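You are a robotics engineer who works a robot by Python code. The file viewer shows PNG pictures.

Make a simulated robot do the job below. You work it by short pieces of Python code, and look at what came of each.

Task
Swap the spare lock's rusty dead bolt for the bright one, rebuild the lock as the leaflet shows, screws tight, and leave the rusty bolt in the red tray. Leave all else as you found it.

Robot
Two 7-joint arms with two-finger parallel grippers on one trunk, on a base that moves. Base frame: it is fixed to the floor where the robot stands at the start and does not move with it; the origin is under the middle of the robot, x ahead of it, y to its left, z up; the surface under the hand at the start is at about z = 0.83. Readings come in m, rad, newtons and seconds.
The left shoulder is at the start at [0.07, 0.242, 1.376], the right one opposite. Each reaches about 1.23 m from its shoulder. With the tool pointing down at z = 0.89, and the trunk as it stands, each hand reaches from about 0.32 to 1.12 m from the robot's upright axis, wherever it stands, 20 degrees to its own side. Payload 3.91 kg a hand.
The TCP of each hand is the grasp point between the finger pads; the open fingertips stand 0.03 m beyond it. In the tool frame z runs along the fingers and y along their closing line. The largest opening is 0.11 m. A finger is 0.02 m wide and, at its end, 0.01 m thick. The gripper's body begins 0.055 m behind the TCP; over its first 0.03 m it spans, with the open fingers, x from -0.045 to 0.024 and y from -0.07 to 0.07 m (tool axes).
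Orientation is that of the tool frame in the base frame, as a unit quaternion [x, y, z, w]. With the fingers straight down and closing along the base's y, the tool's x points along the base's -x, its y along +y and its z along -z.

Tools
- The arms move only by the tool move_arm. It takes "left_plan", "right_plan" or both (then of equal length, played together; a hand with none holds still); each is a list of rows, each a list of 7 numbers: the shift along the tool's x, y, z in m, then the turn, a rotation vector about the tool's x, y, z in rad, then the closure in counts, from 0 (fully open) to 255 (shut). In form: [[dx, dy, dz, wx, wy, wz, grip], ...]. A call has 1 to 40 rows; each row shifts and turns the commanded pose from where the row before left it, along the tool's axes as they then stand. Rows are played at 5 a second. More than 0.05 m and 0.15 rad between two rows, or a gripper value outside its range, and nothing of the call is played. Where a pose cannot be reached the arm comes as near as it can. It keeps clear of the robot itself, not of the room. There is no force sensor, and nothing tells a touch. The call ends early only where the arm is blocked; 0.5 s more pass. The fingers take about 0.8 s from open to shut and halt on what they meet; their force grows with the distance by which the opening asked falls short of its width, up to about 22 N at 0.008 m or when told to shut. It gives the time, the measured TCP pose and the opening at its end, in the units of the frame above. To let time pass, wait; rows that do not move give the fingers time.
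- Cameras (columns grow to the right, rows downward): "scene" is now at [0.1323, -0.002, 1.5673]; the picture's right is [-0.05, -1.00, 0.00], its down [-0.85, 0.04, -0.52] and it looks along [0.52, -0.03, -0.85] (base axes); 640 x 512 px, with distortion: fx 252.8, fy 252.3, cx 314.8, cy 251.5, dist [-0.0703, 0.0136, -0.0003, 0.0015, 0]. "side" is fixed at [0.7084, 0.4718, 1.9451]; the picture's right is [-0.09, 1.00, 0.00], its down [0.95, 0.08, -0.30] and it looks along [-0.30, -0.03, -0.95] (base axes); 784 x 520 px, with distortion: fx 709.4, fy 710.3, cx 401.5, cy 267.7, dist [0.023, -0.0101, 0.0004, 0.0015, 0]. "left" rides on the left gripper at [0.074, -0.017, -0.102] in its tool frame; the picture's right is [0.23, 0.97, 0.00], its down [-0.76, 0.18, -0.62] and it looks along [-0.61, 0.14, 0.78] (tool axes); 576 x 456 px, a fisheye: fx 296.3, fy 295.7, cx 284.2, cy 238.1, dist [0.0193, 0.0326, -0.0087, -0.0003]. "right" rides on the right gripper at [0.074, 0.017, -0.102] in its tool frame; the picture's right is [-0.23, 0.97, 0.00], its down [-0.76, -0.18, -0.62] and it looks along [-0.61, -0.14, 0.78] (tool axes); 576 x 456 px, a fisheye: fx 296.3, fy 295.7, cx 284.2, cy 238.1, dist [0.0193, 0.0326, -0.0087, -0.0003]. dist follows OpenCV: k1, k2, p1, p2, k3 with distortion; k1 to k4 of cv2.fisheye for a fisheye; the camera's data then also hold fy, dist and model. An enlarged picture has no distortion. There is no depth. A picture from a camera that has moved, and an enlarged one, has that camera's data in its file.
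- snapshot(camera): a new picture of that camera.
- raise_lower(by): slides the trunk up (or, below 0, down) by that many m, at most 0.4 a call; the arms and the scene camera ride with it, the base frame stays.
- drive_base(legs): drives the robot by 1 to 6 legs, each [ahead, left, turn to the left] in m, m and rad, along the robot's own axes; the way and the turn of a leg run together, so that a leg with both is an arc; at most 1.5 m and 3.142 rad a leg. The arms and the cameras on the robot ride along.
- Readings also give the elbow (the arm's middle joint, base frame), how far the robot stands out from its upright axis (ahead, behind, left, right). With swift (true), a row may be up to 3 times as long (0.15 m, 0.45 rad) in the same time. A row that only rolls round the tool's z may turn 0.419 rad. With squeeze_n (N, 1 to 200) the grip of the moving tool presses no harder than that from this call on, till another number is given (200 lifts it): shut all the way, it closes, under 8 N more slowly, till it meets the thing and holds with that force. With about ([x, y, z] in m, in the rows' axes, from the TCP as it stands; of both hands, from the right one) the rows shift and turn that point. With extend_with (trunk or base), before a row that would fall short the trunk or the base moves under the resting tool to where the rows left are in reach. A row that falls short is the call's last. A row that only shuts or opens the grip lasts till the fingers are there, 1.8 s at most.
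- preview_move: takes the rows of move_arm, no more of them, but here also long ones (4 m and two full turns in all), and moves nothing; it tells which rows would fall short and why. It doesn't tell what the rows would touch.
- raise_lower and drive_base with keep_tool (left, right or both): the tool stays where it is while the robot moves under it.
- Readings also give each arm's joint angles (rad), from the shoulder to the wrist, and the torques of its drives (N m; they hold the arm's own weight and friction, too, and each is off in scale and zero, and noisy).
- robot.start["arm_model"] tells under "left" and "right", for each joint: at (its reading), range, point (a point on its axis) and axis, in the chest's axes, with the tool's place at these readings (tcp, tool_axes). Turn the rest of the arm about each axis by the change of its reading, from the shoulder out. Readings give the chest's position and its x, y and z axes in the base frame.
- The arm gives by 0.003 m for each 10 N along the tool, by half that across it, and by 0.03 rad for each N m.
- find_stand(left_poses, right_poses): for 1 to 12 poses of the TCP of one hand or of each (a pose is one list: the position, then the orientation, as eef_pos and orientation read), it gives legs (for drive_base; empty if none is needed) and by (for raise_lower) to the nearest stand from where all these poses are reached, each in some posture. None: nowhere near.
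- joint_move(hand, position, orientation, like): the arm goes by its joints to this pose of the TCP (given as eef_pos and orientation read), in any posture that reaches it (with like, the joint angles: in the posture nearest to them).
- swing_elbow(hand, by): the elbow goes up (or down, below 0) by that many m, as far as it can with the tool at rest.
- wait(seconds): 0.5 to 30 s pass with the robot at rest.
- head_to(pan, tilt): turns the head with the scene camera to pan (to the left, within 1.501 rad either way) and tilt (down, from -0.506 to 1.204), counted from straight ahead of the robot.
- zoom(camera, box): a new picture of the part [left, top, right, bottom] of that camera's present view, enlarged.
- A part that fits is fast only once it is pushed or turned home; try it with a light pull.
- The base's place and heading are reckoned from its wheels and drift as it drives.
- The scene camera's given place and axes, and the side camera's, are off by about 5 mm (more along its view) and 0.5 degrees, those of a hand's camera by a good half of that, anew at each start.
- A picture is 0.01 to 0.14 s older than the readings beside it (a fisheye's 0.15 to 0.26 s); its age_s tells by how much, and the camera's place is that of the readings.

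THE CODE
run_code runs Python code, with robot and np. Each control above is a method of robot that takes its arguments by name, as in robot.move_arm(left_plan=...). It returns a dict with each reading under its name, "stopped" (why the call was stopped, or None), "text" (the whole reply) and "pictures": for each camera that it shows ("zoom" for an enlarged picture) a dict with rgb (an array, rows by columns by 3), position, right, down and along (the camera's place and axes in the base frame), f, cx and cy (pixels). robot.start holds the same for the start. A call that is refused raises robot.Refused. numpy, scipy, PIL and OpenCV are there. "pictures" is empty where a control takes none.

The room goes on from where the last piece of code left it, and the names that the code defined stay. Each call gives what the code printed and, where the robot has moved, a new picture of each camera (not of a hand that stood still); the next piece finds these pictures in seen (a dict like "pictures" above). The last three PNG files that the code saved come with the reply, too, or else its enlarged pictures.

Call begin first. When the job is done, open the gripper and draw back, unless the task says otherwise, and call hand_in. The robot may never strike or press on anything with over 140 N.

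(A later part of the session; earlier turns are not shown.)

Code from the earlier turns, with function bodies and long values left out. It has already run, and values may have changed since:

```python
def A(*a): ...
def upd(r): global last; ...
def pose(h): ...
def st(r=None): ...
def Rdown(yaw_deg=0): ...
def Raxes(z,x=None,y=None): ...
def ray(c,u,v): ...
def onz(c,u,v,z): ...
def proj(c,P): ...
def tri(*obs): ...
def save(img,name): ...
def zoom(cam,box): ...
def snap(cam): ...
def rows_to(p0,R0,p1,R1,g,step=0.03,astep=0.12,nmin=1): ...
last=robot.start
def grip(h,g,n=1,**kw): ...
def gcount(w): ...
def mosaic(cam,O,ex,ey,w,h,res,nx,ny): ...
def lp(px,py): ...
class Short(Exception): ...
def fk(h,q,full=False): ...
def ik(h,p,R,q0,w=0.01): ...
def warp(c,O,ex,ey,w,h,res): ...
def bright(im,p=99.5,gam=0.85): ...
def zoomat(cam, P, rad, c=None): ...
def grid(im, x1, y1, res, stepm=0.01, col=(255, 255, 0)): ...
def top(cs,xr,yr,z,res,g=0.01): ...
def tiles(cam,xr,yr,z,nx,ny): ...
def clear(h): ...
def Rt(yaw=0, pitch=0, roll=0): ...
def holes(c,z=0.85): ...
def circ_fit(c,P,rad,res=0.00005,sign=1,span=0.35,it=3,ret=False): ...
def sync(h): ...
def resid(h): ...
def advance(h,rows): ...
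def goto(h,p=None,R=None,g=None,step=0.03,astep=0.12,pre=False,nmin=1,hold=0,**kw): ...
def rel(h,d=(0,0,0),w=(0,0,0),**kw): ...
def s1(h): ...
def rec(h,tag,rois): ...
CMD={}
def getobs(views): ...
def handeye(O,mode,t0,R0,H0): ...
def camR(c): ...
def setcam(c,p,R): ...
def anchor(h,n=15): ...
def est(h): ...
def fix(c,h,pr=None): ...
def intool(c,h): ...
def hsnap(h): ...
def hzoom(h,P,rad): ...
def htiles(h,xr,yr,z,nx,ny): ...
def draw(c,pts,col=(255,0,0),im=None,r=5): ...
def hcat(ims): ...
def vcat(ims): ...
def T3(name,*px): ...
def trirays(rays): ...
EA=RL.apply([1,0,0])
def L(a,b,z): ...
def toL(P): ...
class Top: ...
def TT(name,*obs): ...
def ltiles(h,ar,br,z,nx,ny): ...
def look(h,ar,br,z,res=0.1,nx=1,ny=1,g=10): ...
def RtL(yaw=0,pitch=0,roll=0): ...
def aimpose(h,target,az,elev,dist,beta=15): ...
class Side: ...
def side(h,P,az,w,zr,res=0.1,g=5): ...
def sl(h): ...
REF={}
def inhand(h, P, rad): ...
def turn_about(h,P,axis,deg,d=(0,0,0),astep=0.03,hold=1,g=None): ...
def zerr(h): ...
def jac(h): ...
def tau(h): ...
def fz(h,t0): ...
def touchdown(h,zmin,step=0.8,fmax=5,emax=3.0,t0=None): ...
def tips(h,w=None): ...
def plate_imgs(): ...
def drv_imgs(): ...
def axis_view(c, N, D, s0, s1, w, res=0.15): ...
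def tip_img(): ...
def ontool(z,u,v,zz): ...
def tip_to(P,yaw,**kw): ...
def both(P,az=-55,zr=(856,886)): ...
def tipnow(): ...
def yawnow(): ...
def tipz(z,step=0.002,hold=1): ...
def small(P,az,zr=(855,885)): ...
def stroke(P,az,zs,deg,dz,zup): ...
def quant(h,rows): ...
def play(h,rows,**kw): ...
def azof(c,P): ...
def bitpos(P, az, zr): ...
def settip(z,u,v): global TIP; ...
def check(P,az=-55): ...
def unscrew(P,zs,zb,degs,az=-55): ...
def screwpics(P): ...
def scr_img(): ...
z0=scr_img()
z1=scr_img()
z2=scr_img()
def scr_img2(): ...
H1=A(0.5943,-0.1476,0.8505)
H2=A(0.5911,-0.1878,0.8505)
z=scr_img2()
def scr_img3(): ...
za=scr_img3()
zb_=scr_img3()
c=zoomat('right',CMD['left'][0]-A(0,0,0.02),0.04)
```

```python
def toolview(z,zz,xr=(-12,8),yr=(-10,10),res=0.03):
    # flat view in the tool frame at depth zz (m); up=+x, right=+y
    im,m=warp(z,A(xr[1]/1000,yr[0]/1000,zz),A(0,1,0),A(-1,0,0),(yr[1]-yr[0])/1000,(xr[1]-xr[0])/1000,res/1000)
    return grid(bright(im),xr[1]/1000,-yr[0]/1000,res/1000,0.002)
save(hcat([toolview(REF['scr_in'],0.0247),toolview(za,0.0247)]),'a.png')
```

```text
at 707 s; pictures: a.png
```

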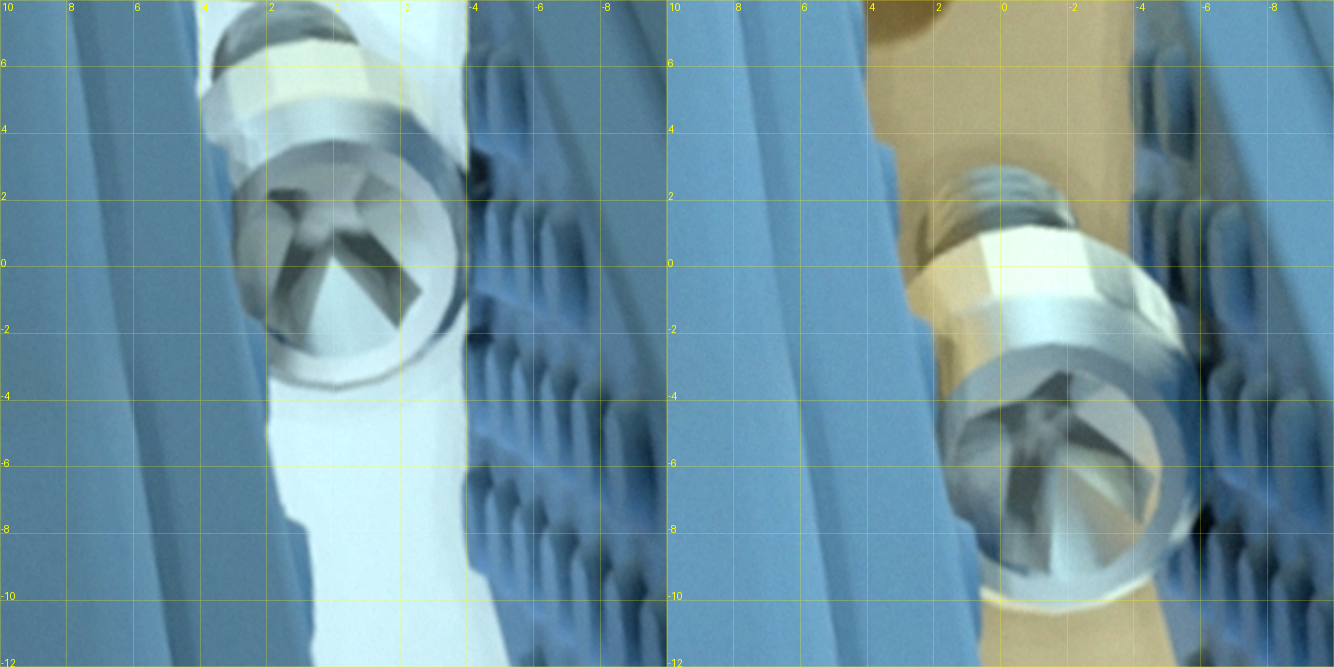

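```python
print('ref hole',ontool(REF['scr_in'],290.5,181.5,0.0458)*1000,'now',ontool(zb_,263.5,149,0.047)*1000)
rel('left',-EA*0.0016,hold=1); zc=scr_img3()
rel('left',[0,0,-0.012],step=0.002,hold=1); zd=scr_img3()
touchdown('left',877,step=0.7,fmax=3.5,emax=2.5); ze=scr_img3(); sl('left')
save(hcat([draw(zz,[[0,0,0.0143],[0,0,h]]) for zz,h in ((zc,0.047),(zd,0.035),(ze,0.03))]),'a.png')
```

```text
ref hole [ 0.4071  0.0409 45.8   ] now [-1.4756 -1.5484 47.    ]
z,err,F [(884.8, -0.0, 1.3), (884.1, 0.4, 4.2)]
left L [  81.1 -169.4  884.1] x [-0.  1. -0.] z [ 0. -0. -1.] err [-0.3  0.8  0.4] [-2. -3. -3.] open 0.0084 q [ 1.02  0.22 -1.61  1.51  1.02 -1.38 -0.3 ] elb [0.44 0.33 1.19] clr 0.22 t 710.0
at 710 s; pictures: scene, left, side, a.png
```

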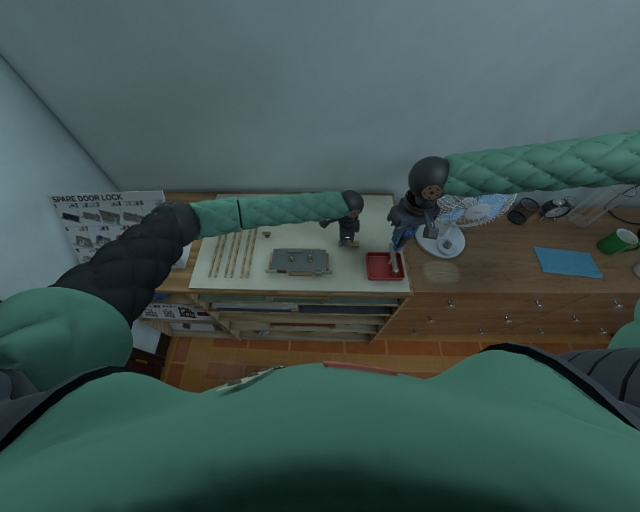

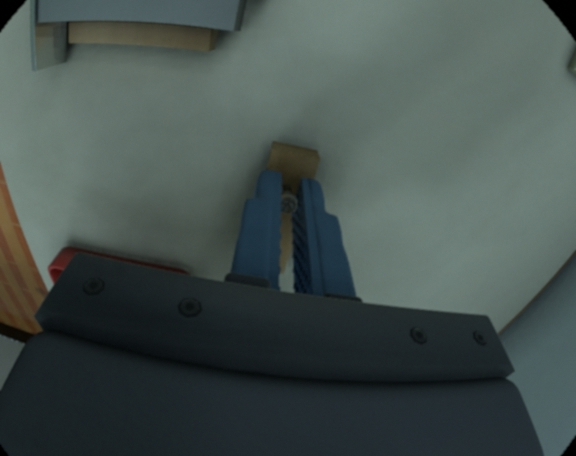

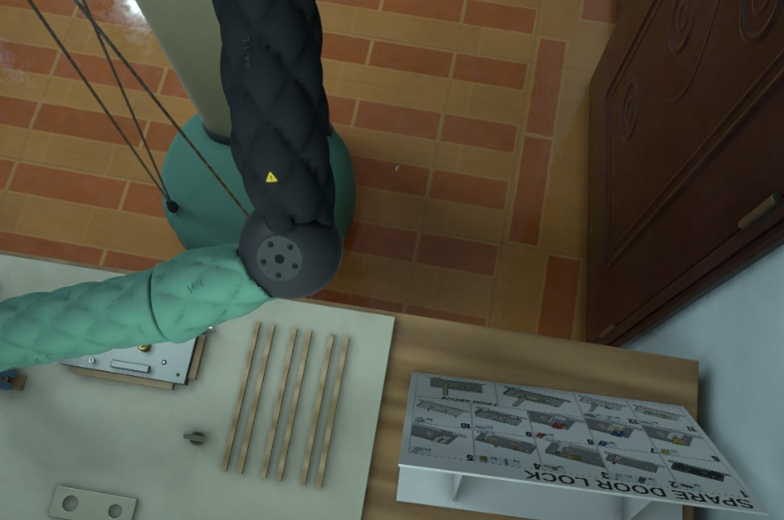

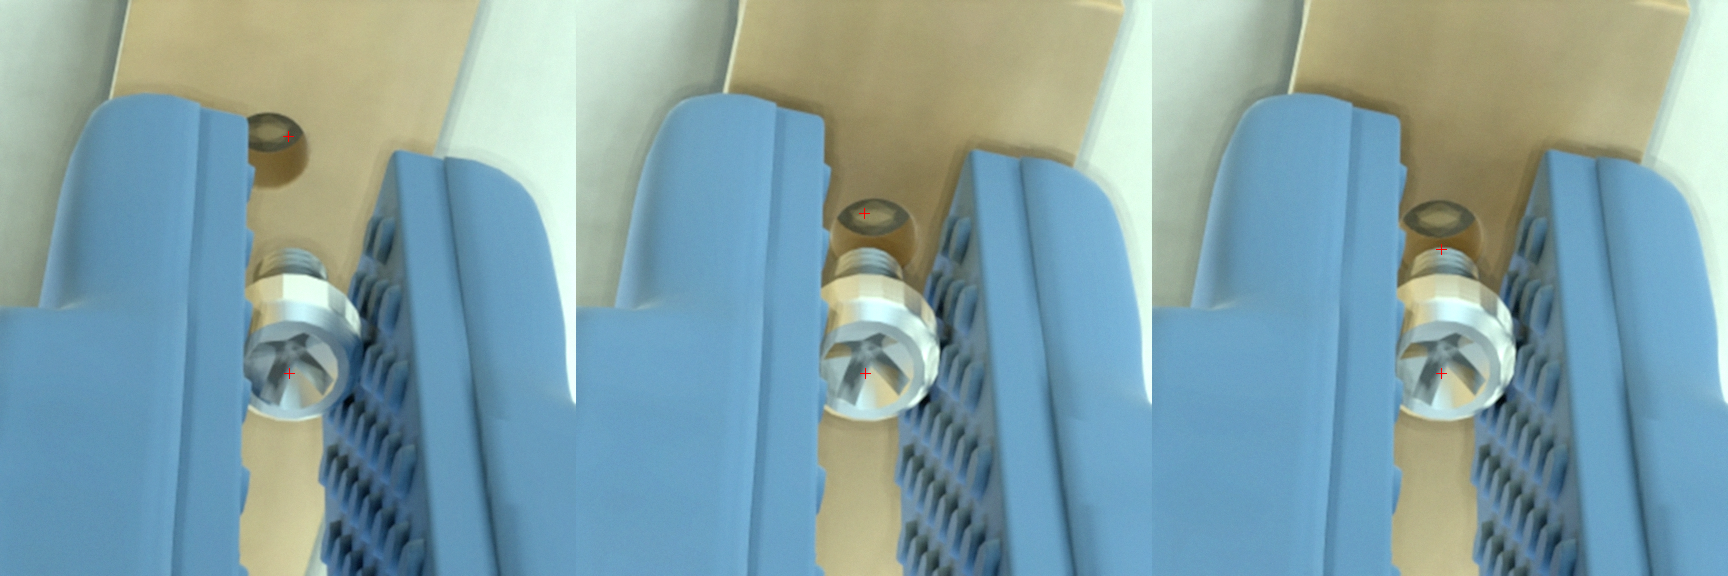

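```python
t0=tau('left'); zs_=[ze]
for i in range(2):
    rel('left',[0,0,-0.0008],hold=1); zs_.append(scr_img3()); print(toL(CMD['left'][0]),zerr('left'),fz('left',t0))
save(hcat([toolview(z,0.030,(-14,6),(-8,8),0.03) for z in zs_]),'a.png')
```

```text
[  81.0557 -169.4319  883.3082] -1.308241879043437 -3.02816427871849
[  81.0558 -169.4321  882.5082] -0.4082419358655276 -2.910324809943433
at 711 s; pictures: scene, side, a.png
```

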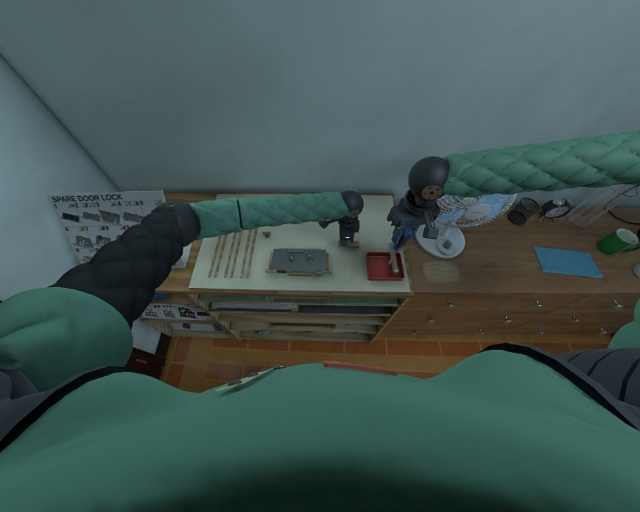

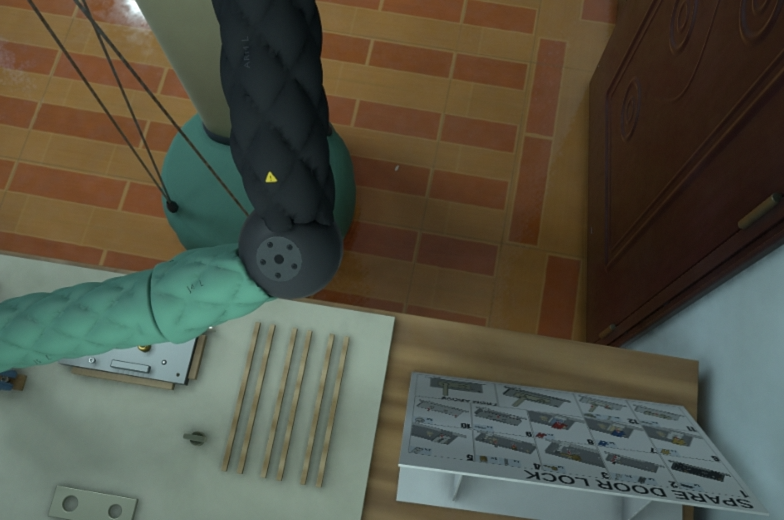

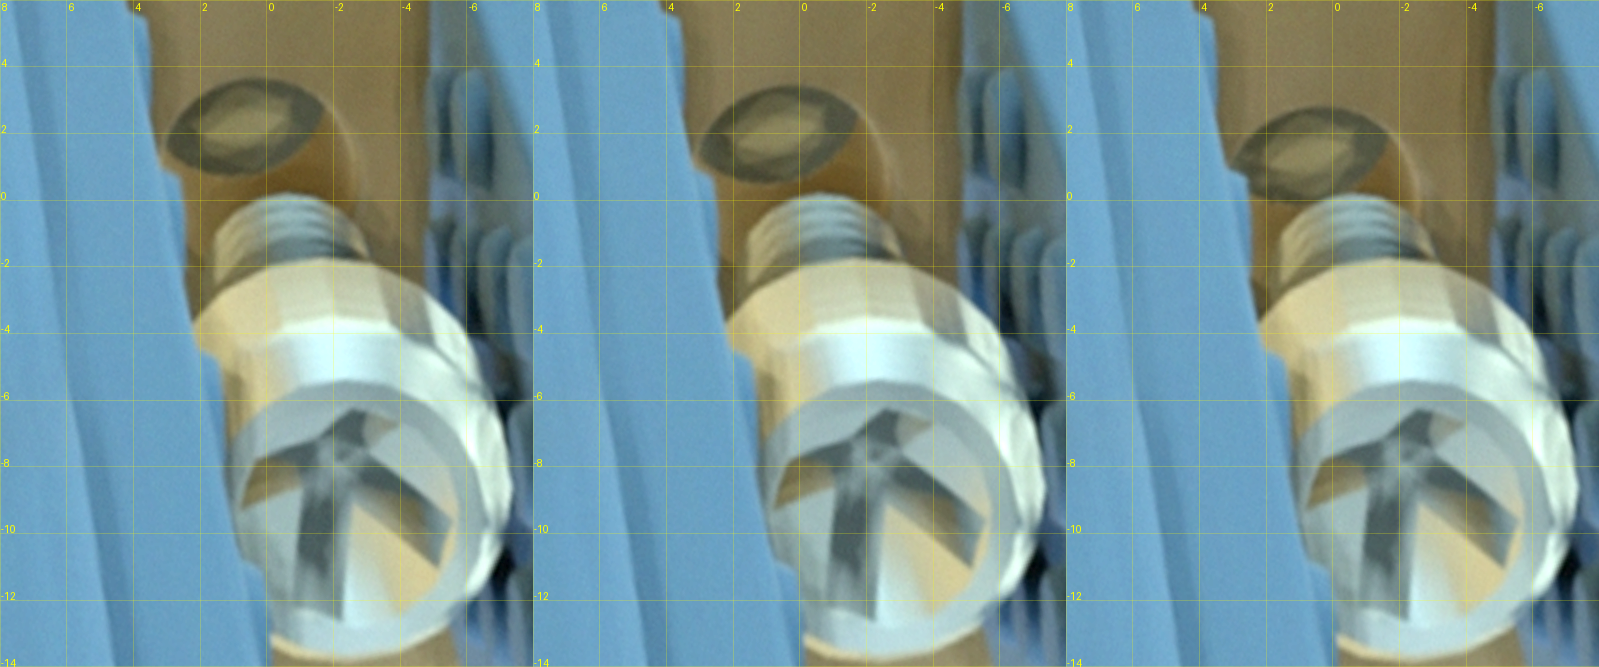

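```python
t0=tau('left'); zs_=[]
for i in range(4):
    rel('left',[0,0,-0.0008],hold=1); zs_.append(scr_img3()); print(toL(CMD['left'][0]),zerr('left'),fz('left',t0))
    if fz('left',t0)>5: break
save(hcat([toolview(z,0.030,(-14,6),(-6,6),0.03) for z in zs_]),'a.png')
```

```text
[  81.0559 -169.4324  881.7082] 0.29175800731240376 -1.4421299798345792
[  81.0561 -169.4327  880.9082] 0.9917579504903351 2.7962656359313605
[  81.0562 -169.4329  880.1082] 1.7917578936682554 5.059253598294201
at 713 s; pictures: scene, side, a.png
```

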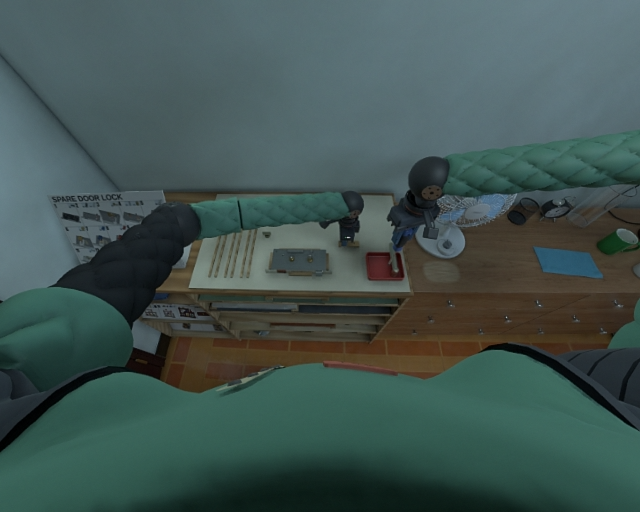

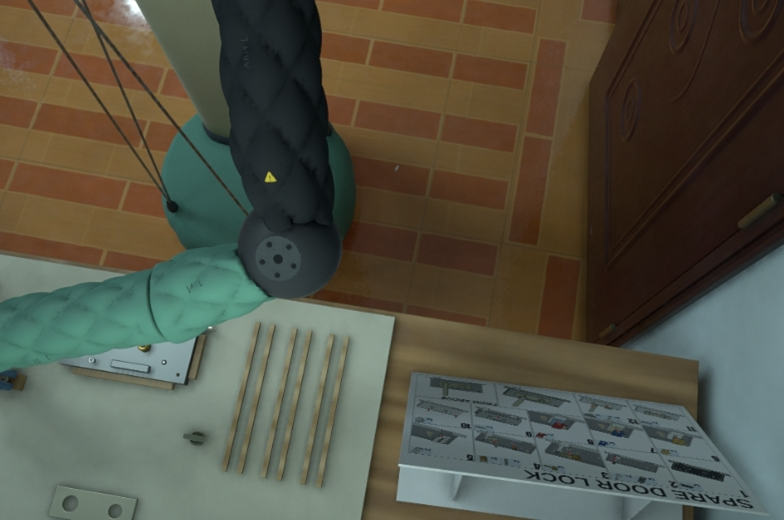

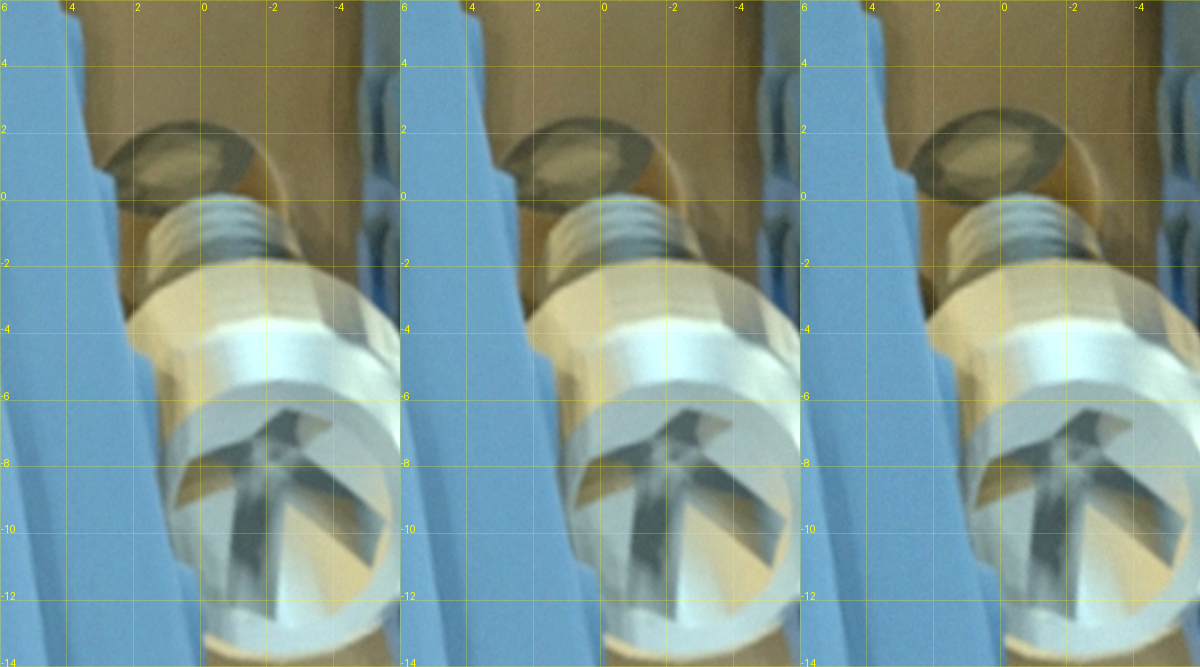

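```python
goto('left',L(81.05,-170.0,882.1),hold=2); z=scr_img3(); sl('left')
save(toolview(z,0.0304,(-14,6),(-6,6),0.03),'a.png')
```

```text
left L [  81.1 -170.   882.1] x [-0.  1. -0.] z [ 0. -0. -1.] err [ 0.4 -0.7 -0. ] [-2. -3. -3.] open 0.0084 q [ 1.01  0.22 -1.61  1.51  1.02 -1.38 -0.3 ] elb [0.44 0.33 1.19] clr 0.22 t 713.2
at 713 s; pictures: scene, side, a.png
```

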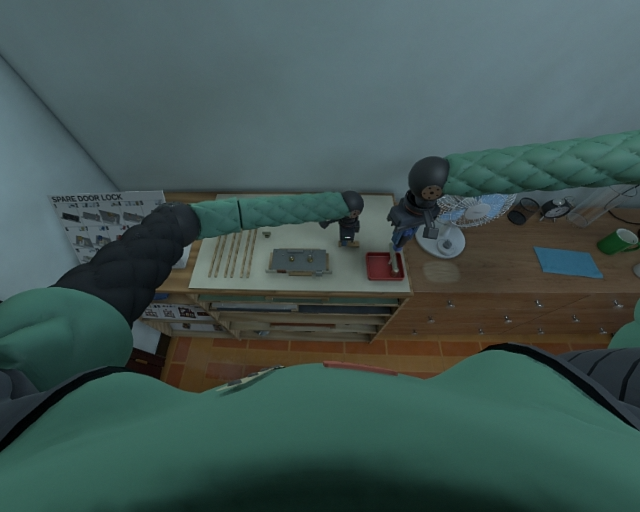

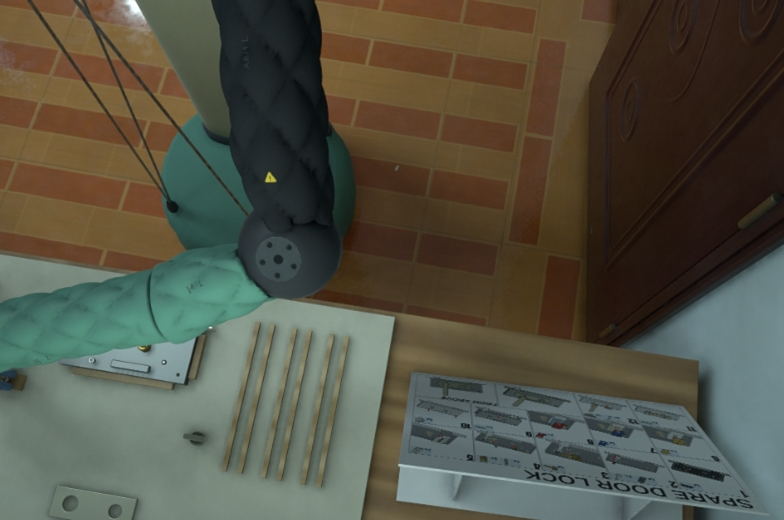

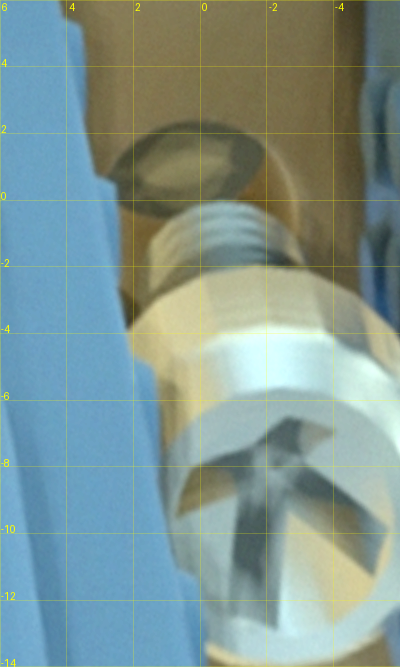

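```python
goto('left',L(81.05,-170.8,882.1),hold=3); z=scr_img3(); sl('left')
save(toolview(z,0.0304,(-14,6),(-6,6),0.03),'a.png')
```

```text
left L [  81.1 -170.8  882.1] x [-0.  1. -0.] z [ 0. -0. -1.] err [ 0.4 -0.1 -1.1] [-2. -3. -3.] open 0.0084 q [ 1.01  0.22 -1.61  1.51  1.02 -1.38 -0.3 ] elb [0.44 0.32 1.19] clr 0.22 t 714.1
at 714 s; pictures: scene, side, a.png
```

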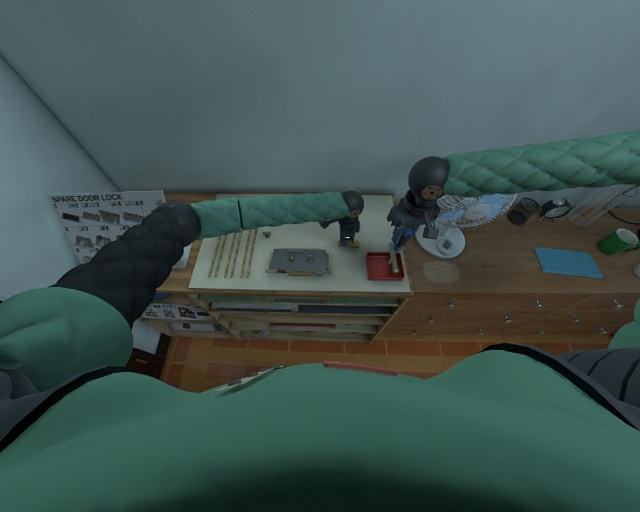

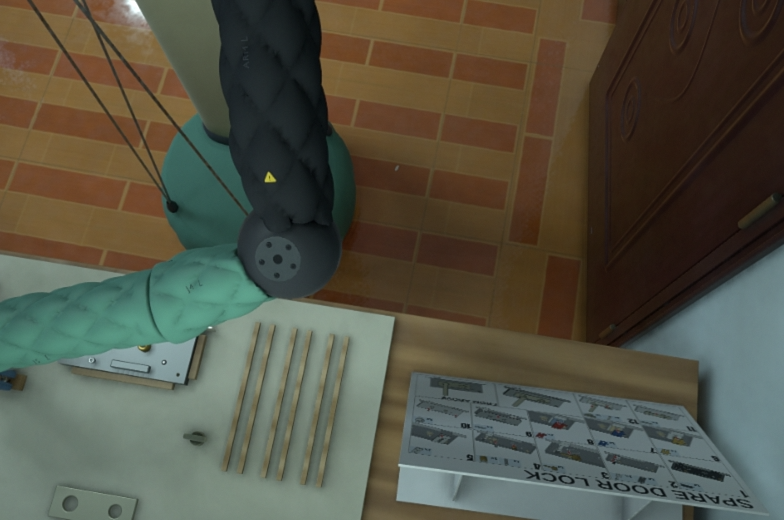

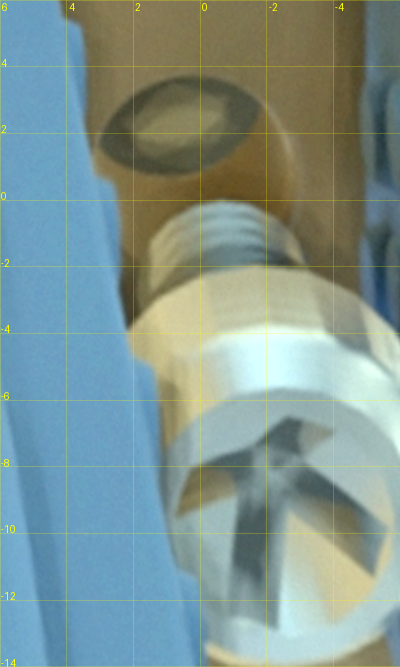

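```python
grip('left',gcount(0.0116),n=3); z=scr_img3()
save(hcat([bright(z['rgb']),toolview(z,0.026,(-12,8),(-8,8),0.035)]),'a.png')
```

```text
opening 0.0114
at 715 s; pictures: scene, left, side, a.png
```

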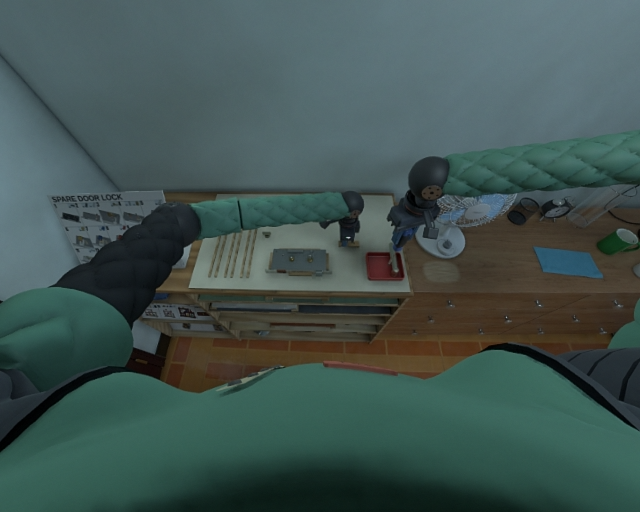

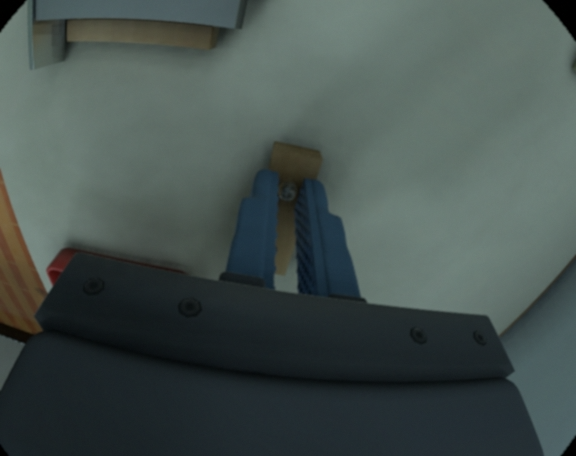

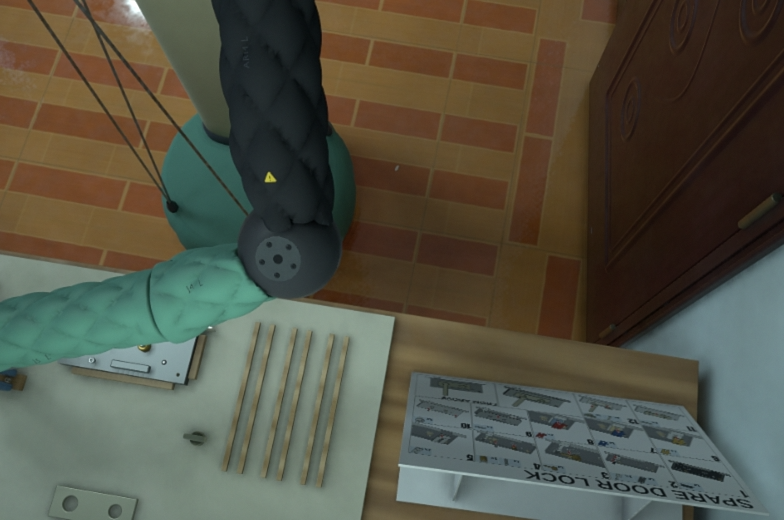

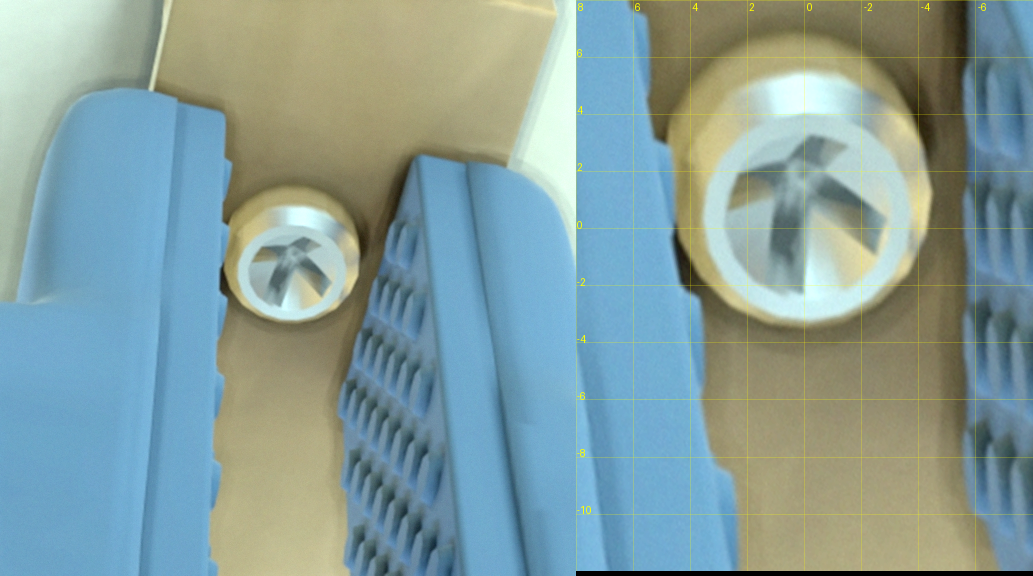

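```python
REF['blk1']=CMD['left']
grip('left',gcount(0.016),n=2)
goto('left',L(81,-170.8,945),step=0.012)
goto('left',L(31.8,-45,945)); goto('left',L(31.8,-45,908),step=0.008,hold=2); sl('left')
z=scr_img3()
save(hcat([bright(z['rgb']),toolview(z,0.0388,(-10,10),(-8,8),0.035)]),'a.png')
```

```text
opening 0.0161
left L [ 31.8 -45.  908. ] x [-0.  1. -0.] z [ 0. -0. -1.] err [0.8 0.4 0.7] [-1. -1. -3.] open 0.0161 q [ 1.01  0.47 -1.61  1.78  1.01 -1.4  -0.29] elb [0.41 0.46 1.21] clr 0.21 t 720.7
at 721 s; pictures: scene, left, side, a.png
```

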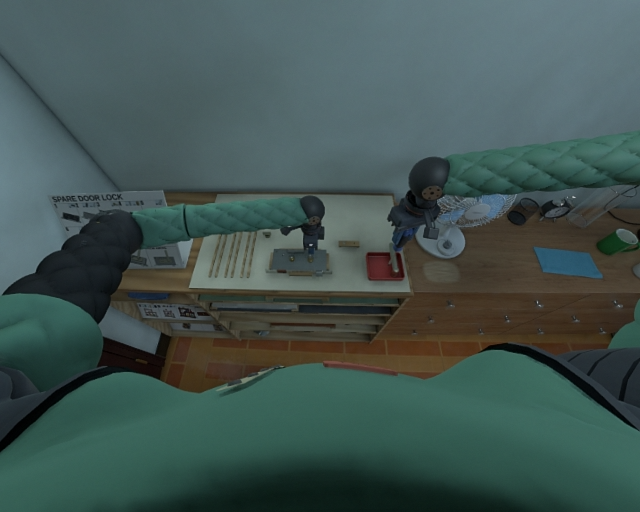

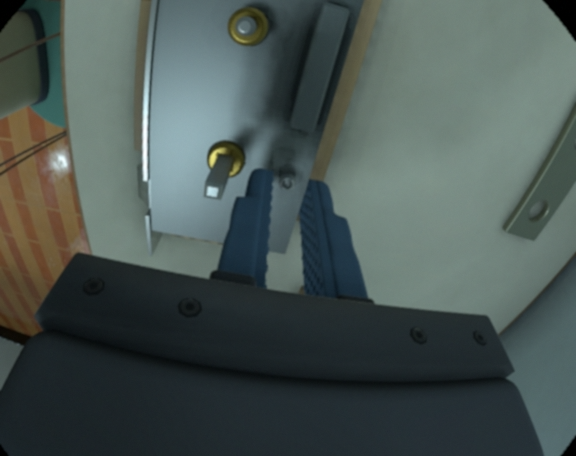

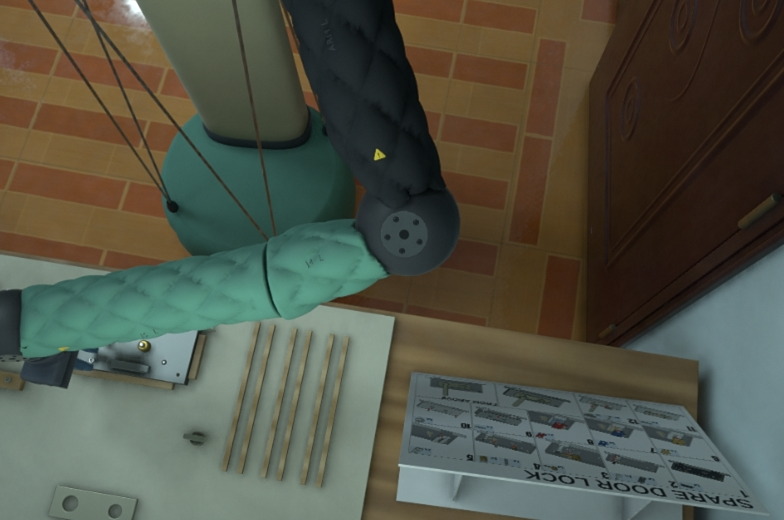

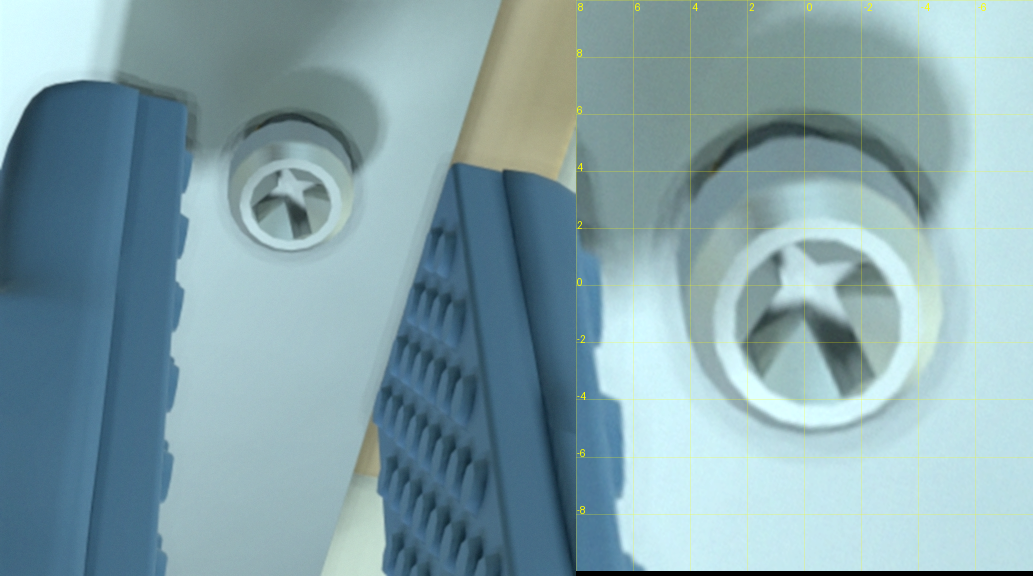

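```python
goto('left',L(32.2,-46.2,893.8),step=0.003,hold=2); z0=scr_img3()
grip('left',255,n=3,squeeze_n=7); z1=scr_img3(); REF['scrR_pose']=CMD['left']
rel('left',[0,0,0.003],step=0.001,hold=1); z2=scr_img3()
def sv(z,zz=0.0247): return toolview(z,zz,(-12,10),(-6,6),0.05)
ims=[sv(z) for z in (z0,z1,z2)]
if abs(zerr('left'))<2:
    rel('left',[0,0,0.011],step=0.003,hold=1); REF['scrR_hole']=scr_img3(); ims.append(sv(REF['scrR_hole']))
save(hcat(ims),'a.png'); sl('left')
```

```text
opening 0.0082
left L [ 32.2 -46.2 907.8] x [-0.  1. -0.] z [ 0. -0. -1.] err [-0.7  0.6 -1.4] [ 0.  3. -3.] open 0.0082 q [ 1.01  0.47 -1.6   1.77  1.01 -1.4  -0.29] elb [0.41 0.46 1.21] clr 0.20 t 725.7
at 726 s; pictures: scene, left, side, a.png
```

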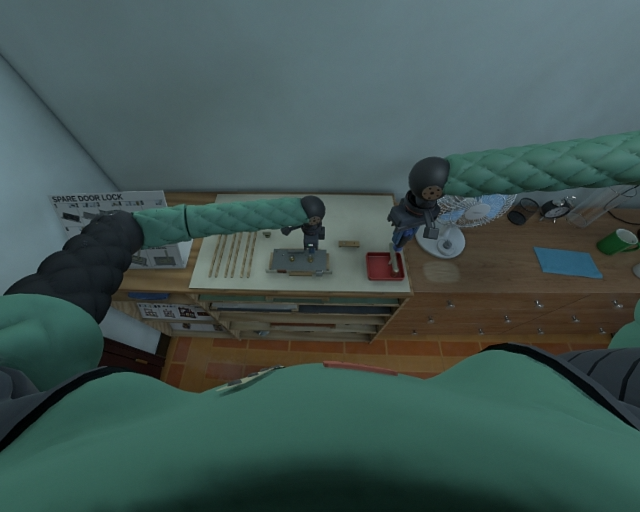

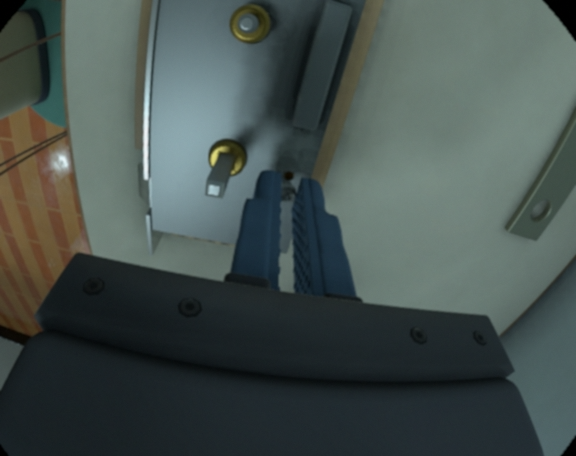

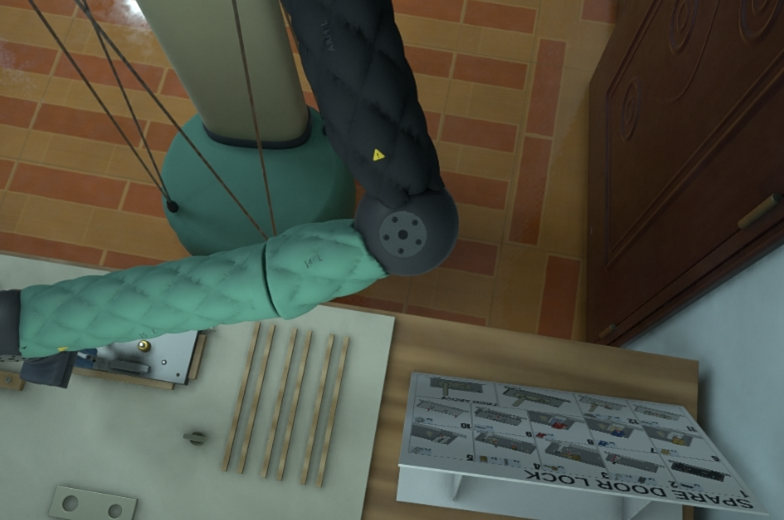

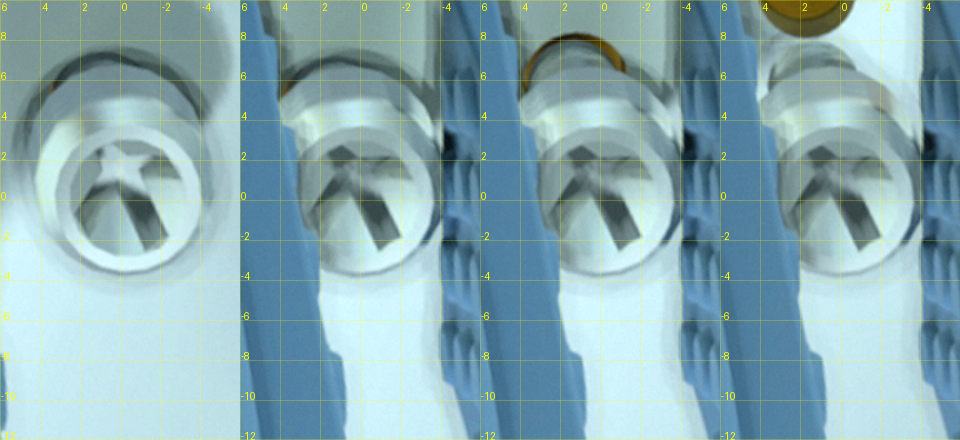

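```python
ims=[]
B2=L(81.05,-170.8-40.3,0)
for P,stp in ((L(32.2,-46.2,918),0.003),(L(80,-70,918),0.008),(L(81,-140,918),0.01),(L(81.05,-211.1,918),0.01),(L(81.05,-211.1,897.7),0.003)):
    goto('left',P,step=stp,hold=1); z=scr_img3(); ims.append(sv(z))
sl('left'); ims.append(toolview(z,0.046,(-14,8),(-6,6),0.05))
save(hcat(ims),'a.png')
```

```text
left L [  81.1 -211.1  897.7] x [-0.  1. -0.] z [ 0. -0. -1.] err [ 0.8  0.7 -1.2] [ 3. -5. -3.] open 0.0082 q [ 1.02  0.15 -1.6   1.47  1.02 -1.41 -0.29] elb [0.45 0.29 1.19] clr 0.24 t 734.5
at 735 s; pictures: scene, left, side, a.png
```

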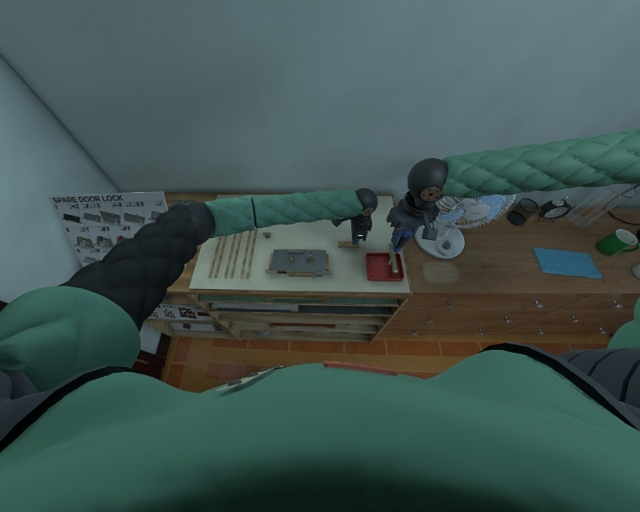

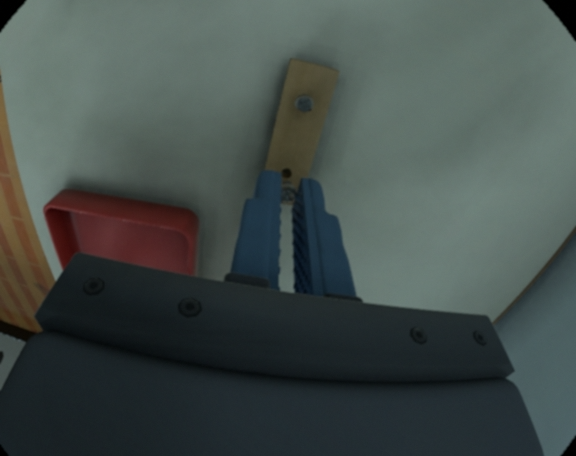

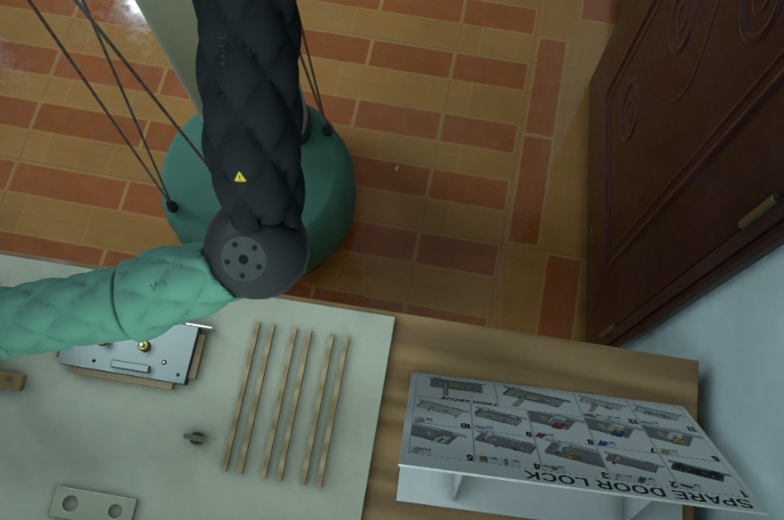

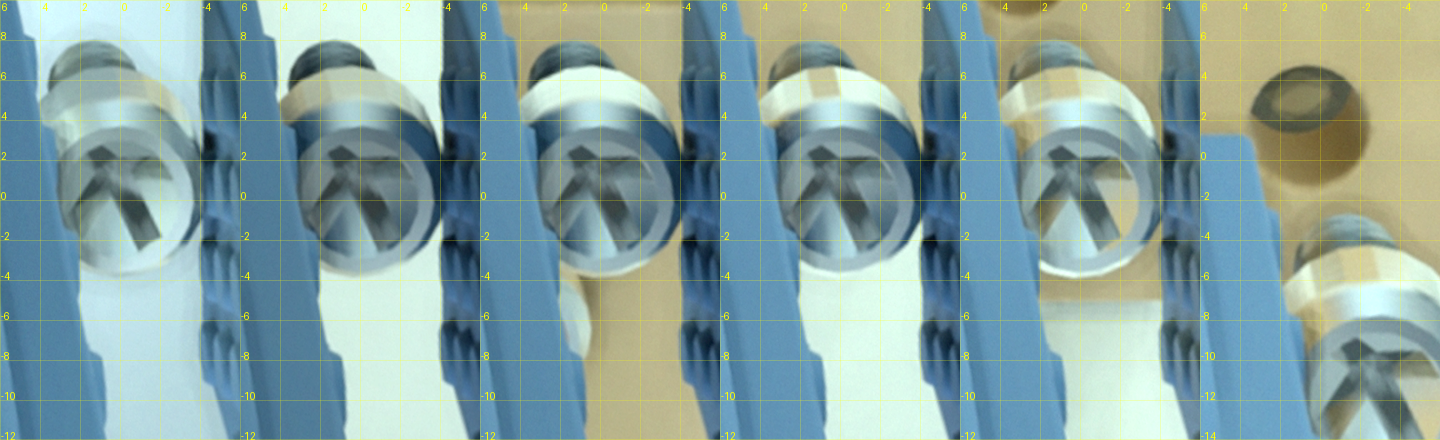

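```python
ims=[]
goto('left',L(80.6,-209.7,893),step=0.002,hold=2); z=scr_img3(); ims.append(toolview(z,0.0413,(-14,8),(-6,6),0.04))
goto('left',L(80.6,-209.7,889),step=0.002,hold=2); z=scr_img3(); ims.append(toolview(z,0.0373,(-14,8),(-6,6),0.04))
save(hcat(ims),'a.png')
```

```text
at 737 s; pictures: scene, left, side, a.png
```

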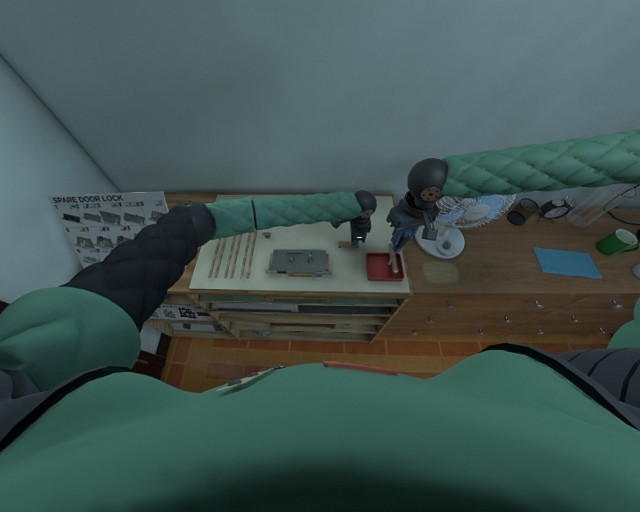

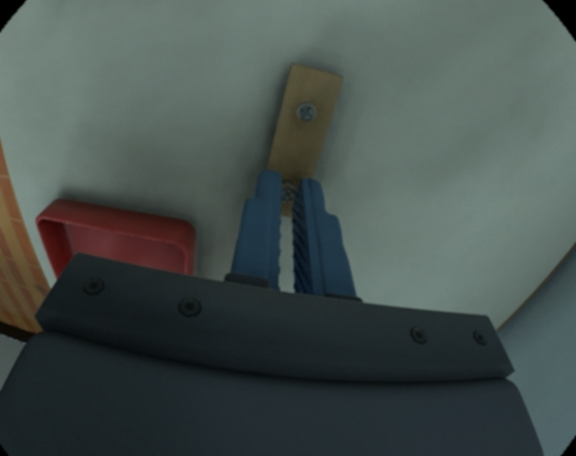

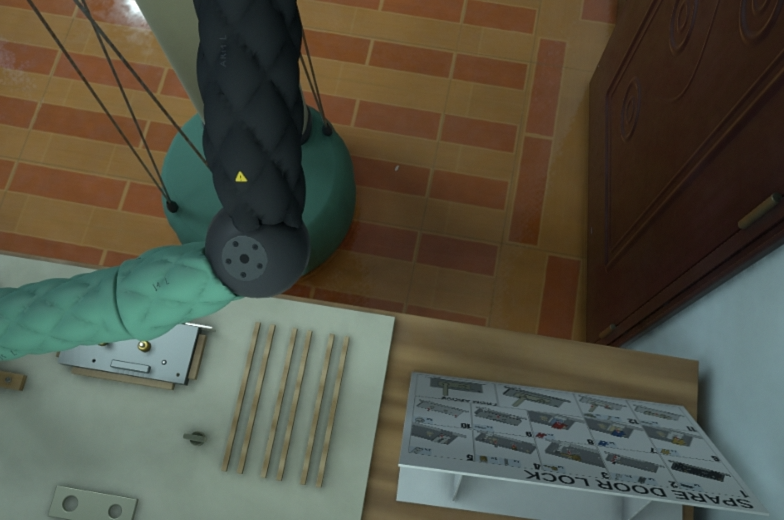

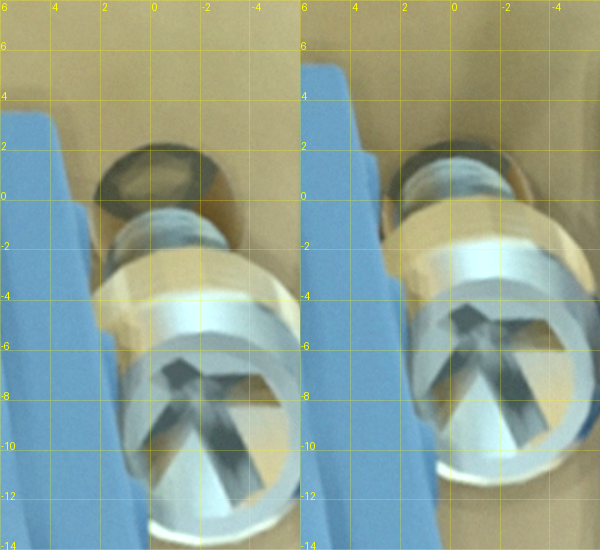

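```python
goto('left',L(80.85,-210.3,888.5),hold=2); z=scr_img3(); ims=[toolview(z,0.0368,(-14,8),(-6,6),0.04)]
t0=tau('left')
for zz in (886.5,885,883.5):
    goto('left',L(80.85,-210.3,zz),step=0.001,hold=1); z=scr_img3(); ims.append(toolview(z,0.0247,(-12,10),(-6,6),0.04)); print(zerr('left'),fz('left',t0))
save(hcat(ims),'a.png')
```

```text
-1.9217353855879304 -0.35293961146274827
-0.7217354921293939 -0.1673165140711325
-0.2217355986707803 0.1987287081369131
at 740 s; pictures: scene, left, side, a.png
```

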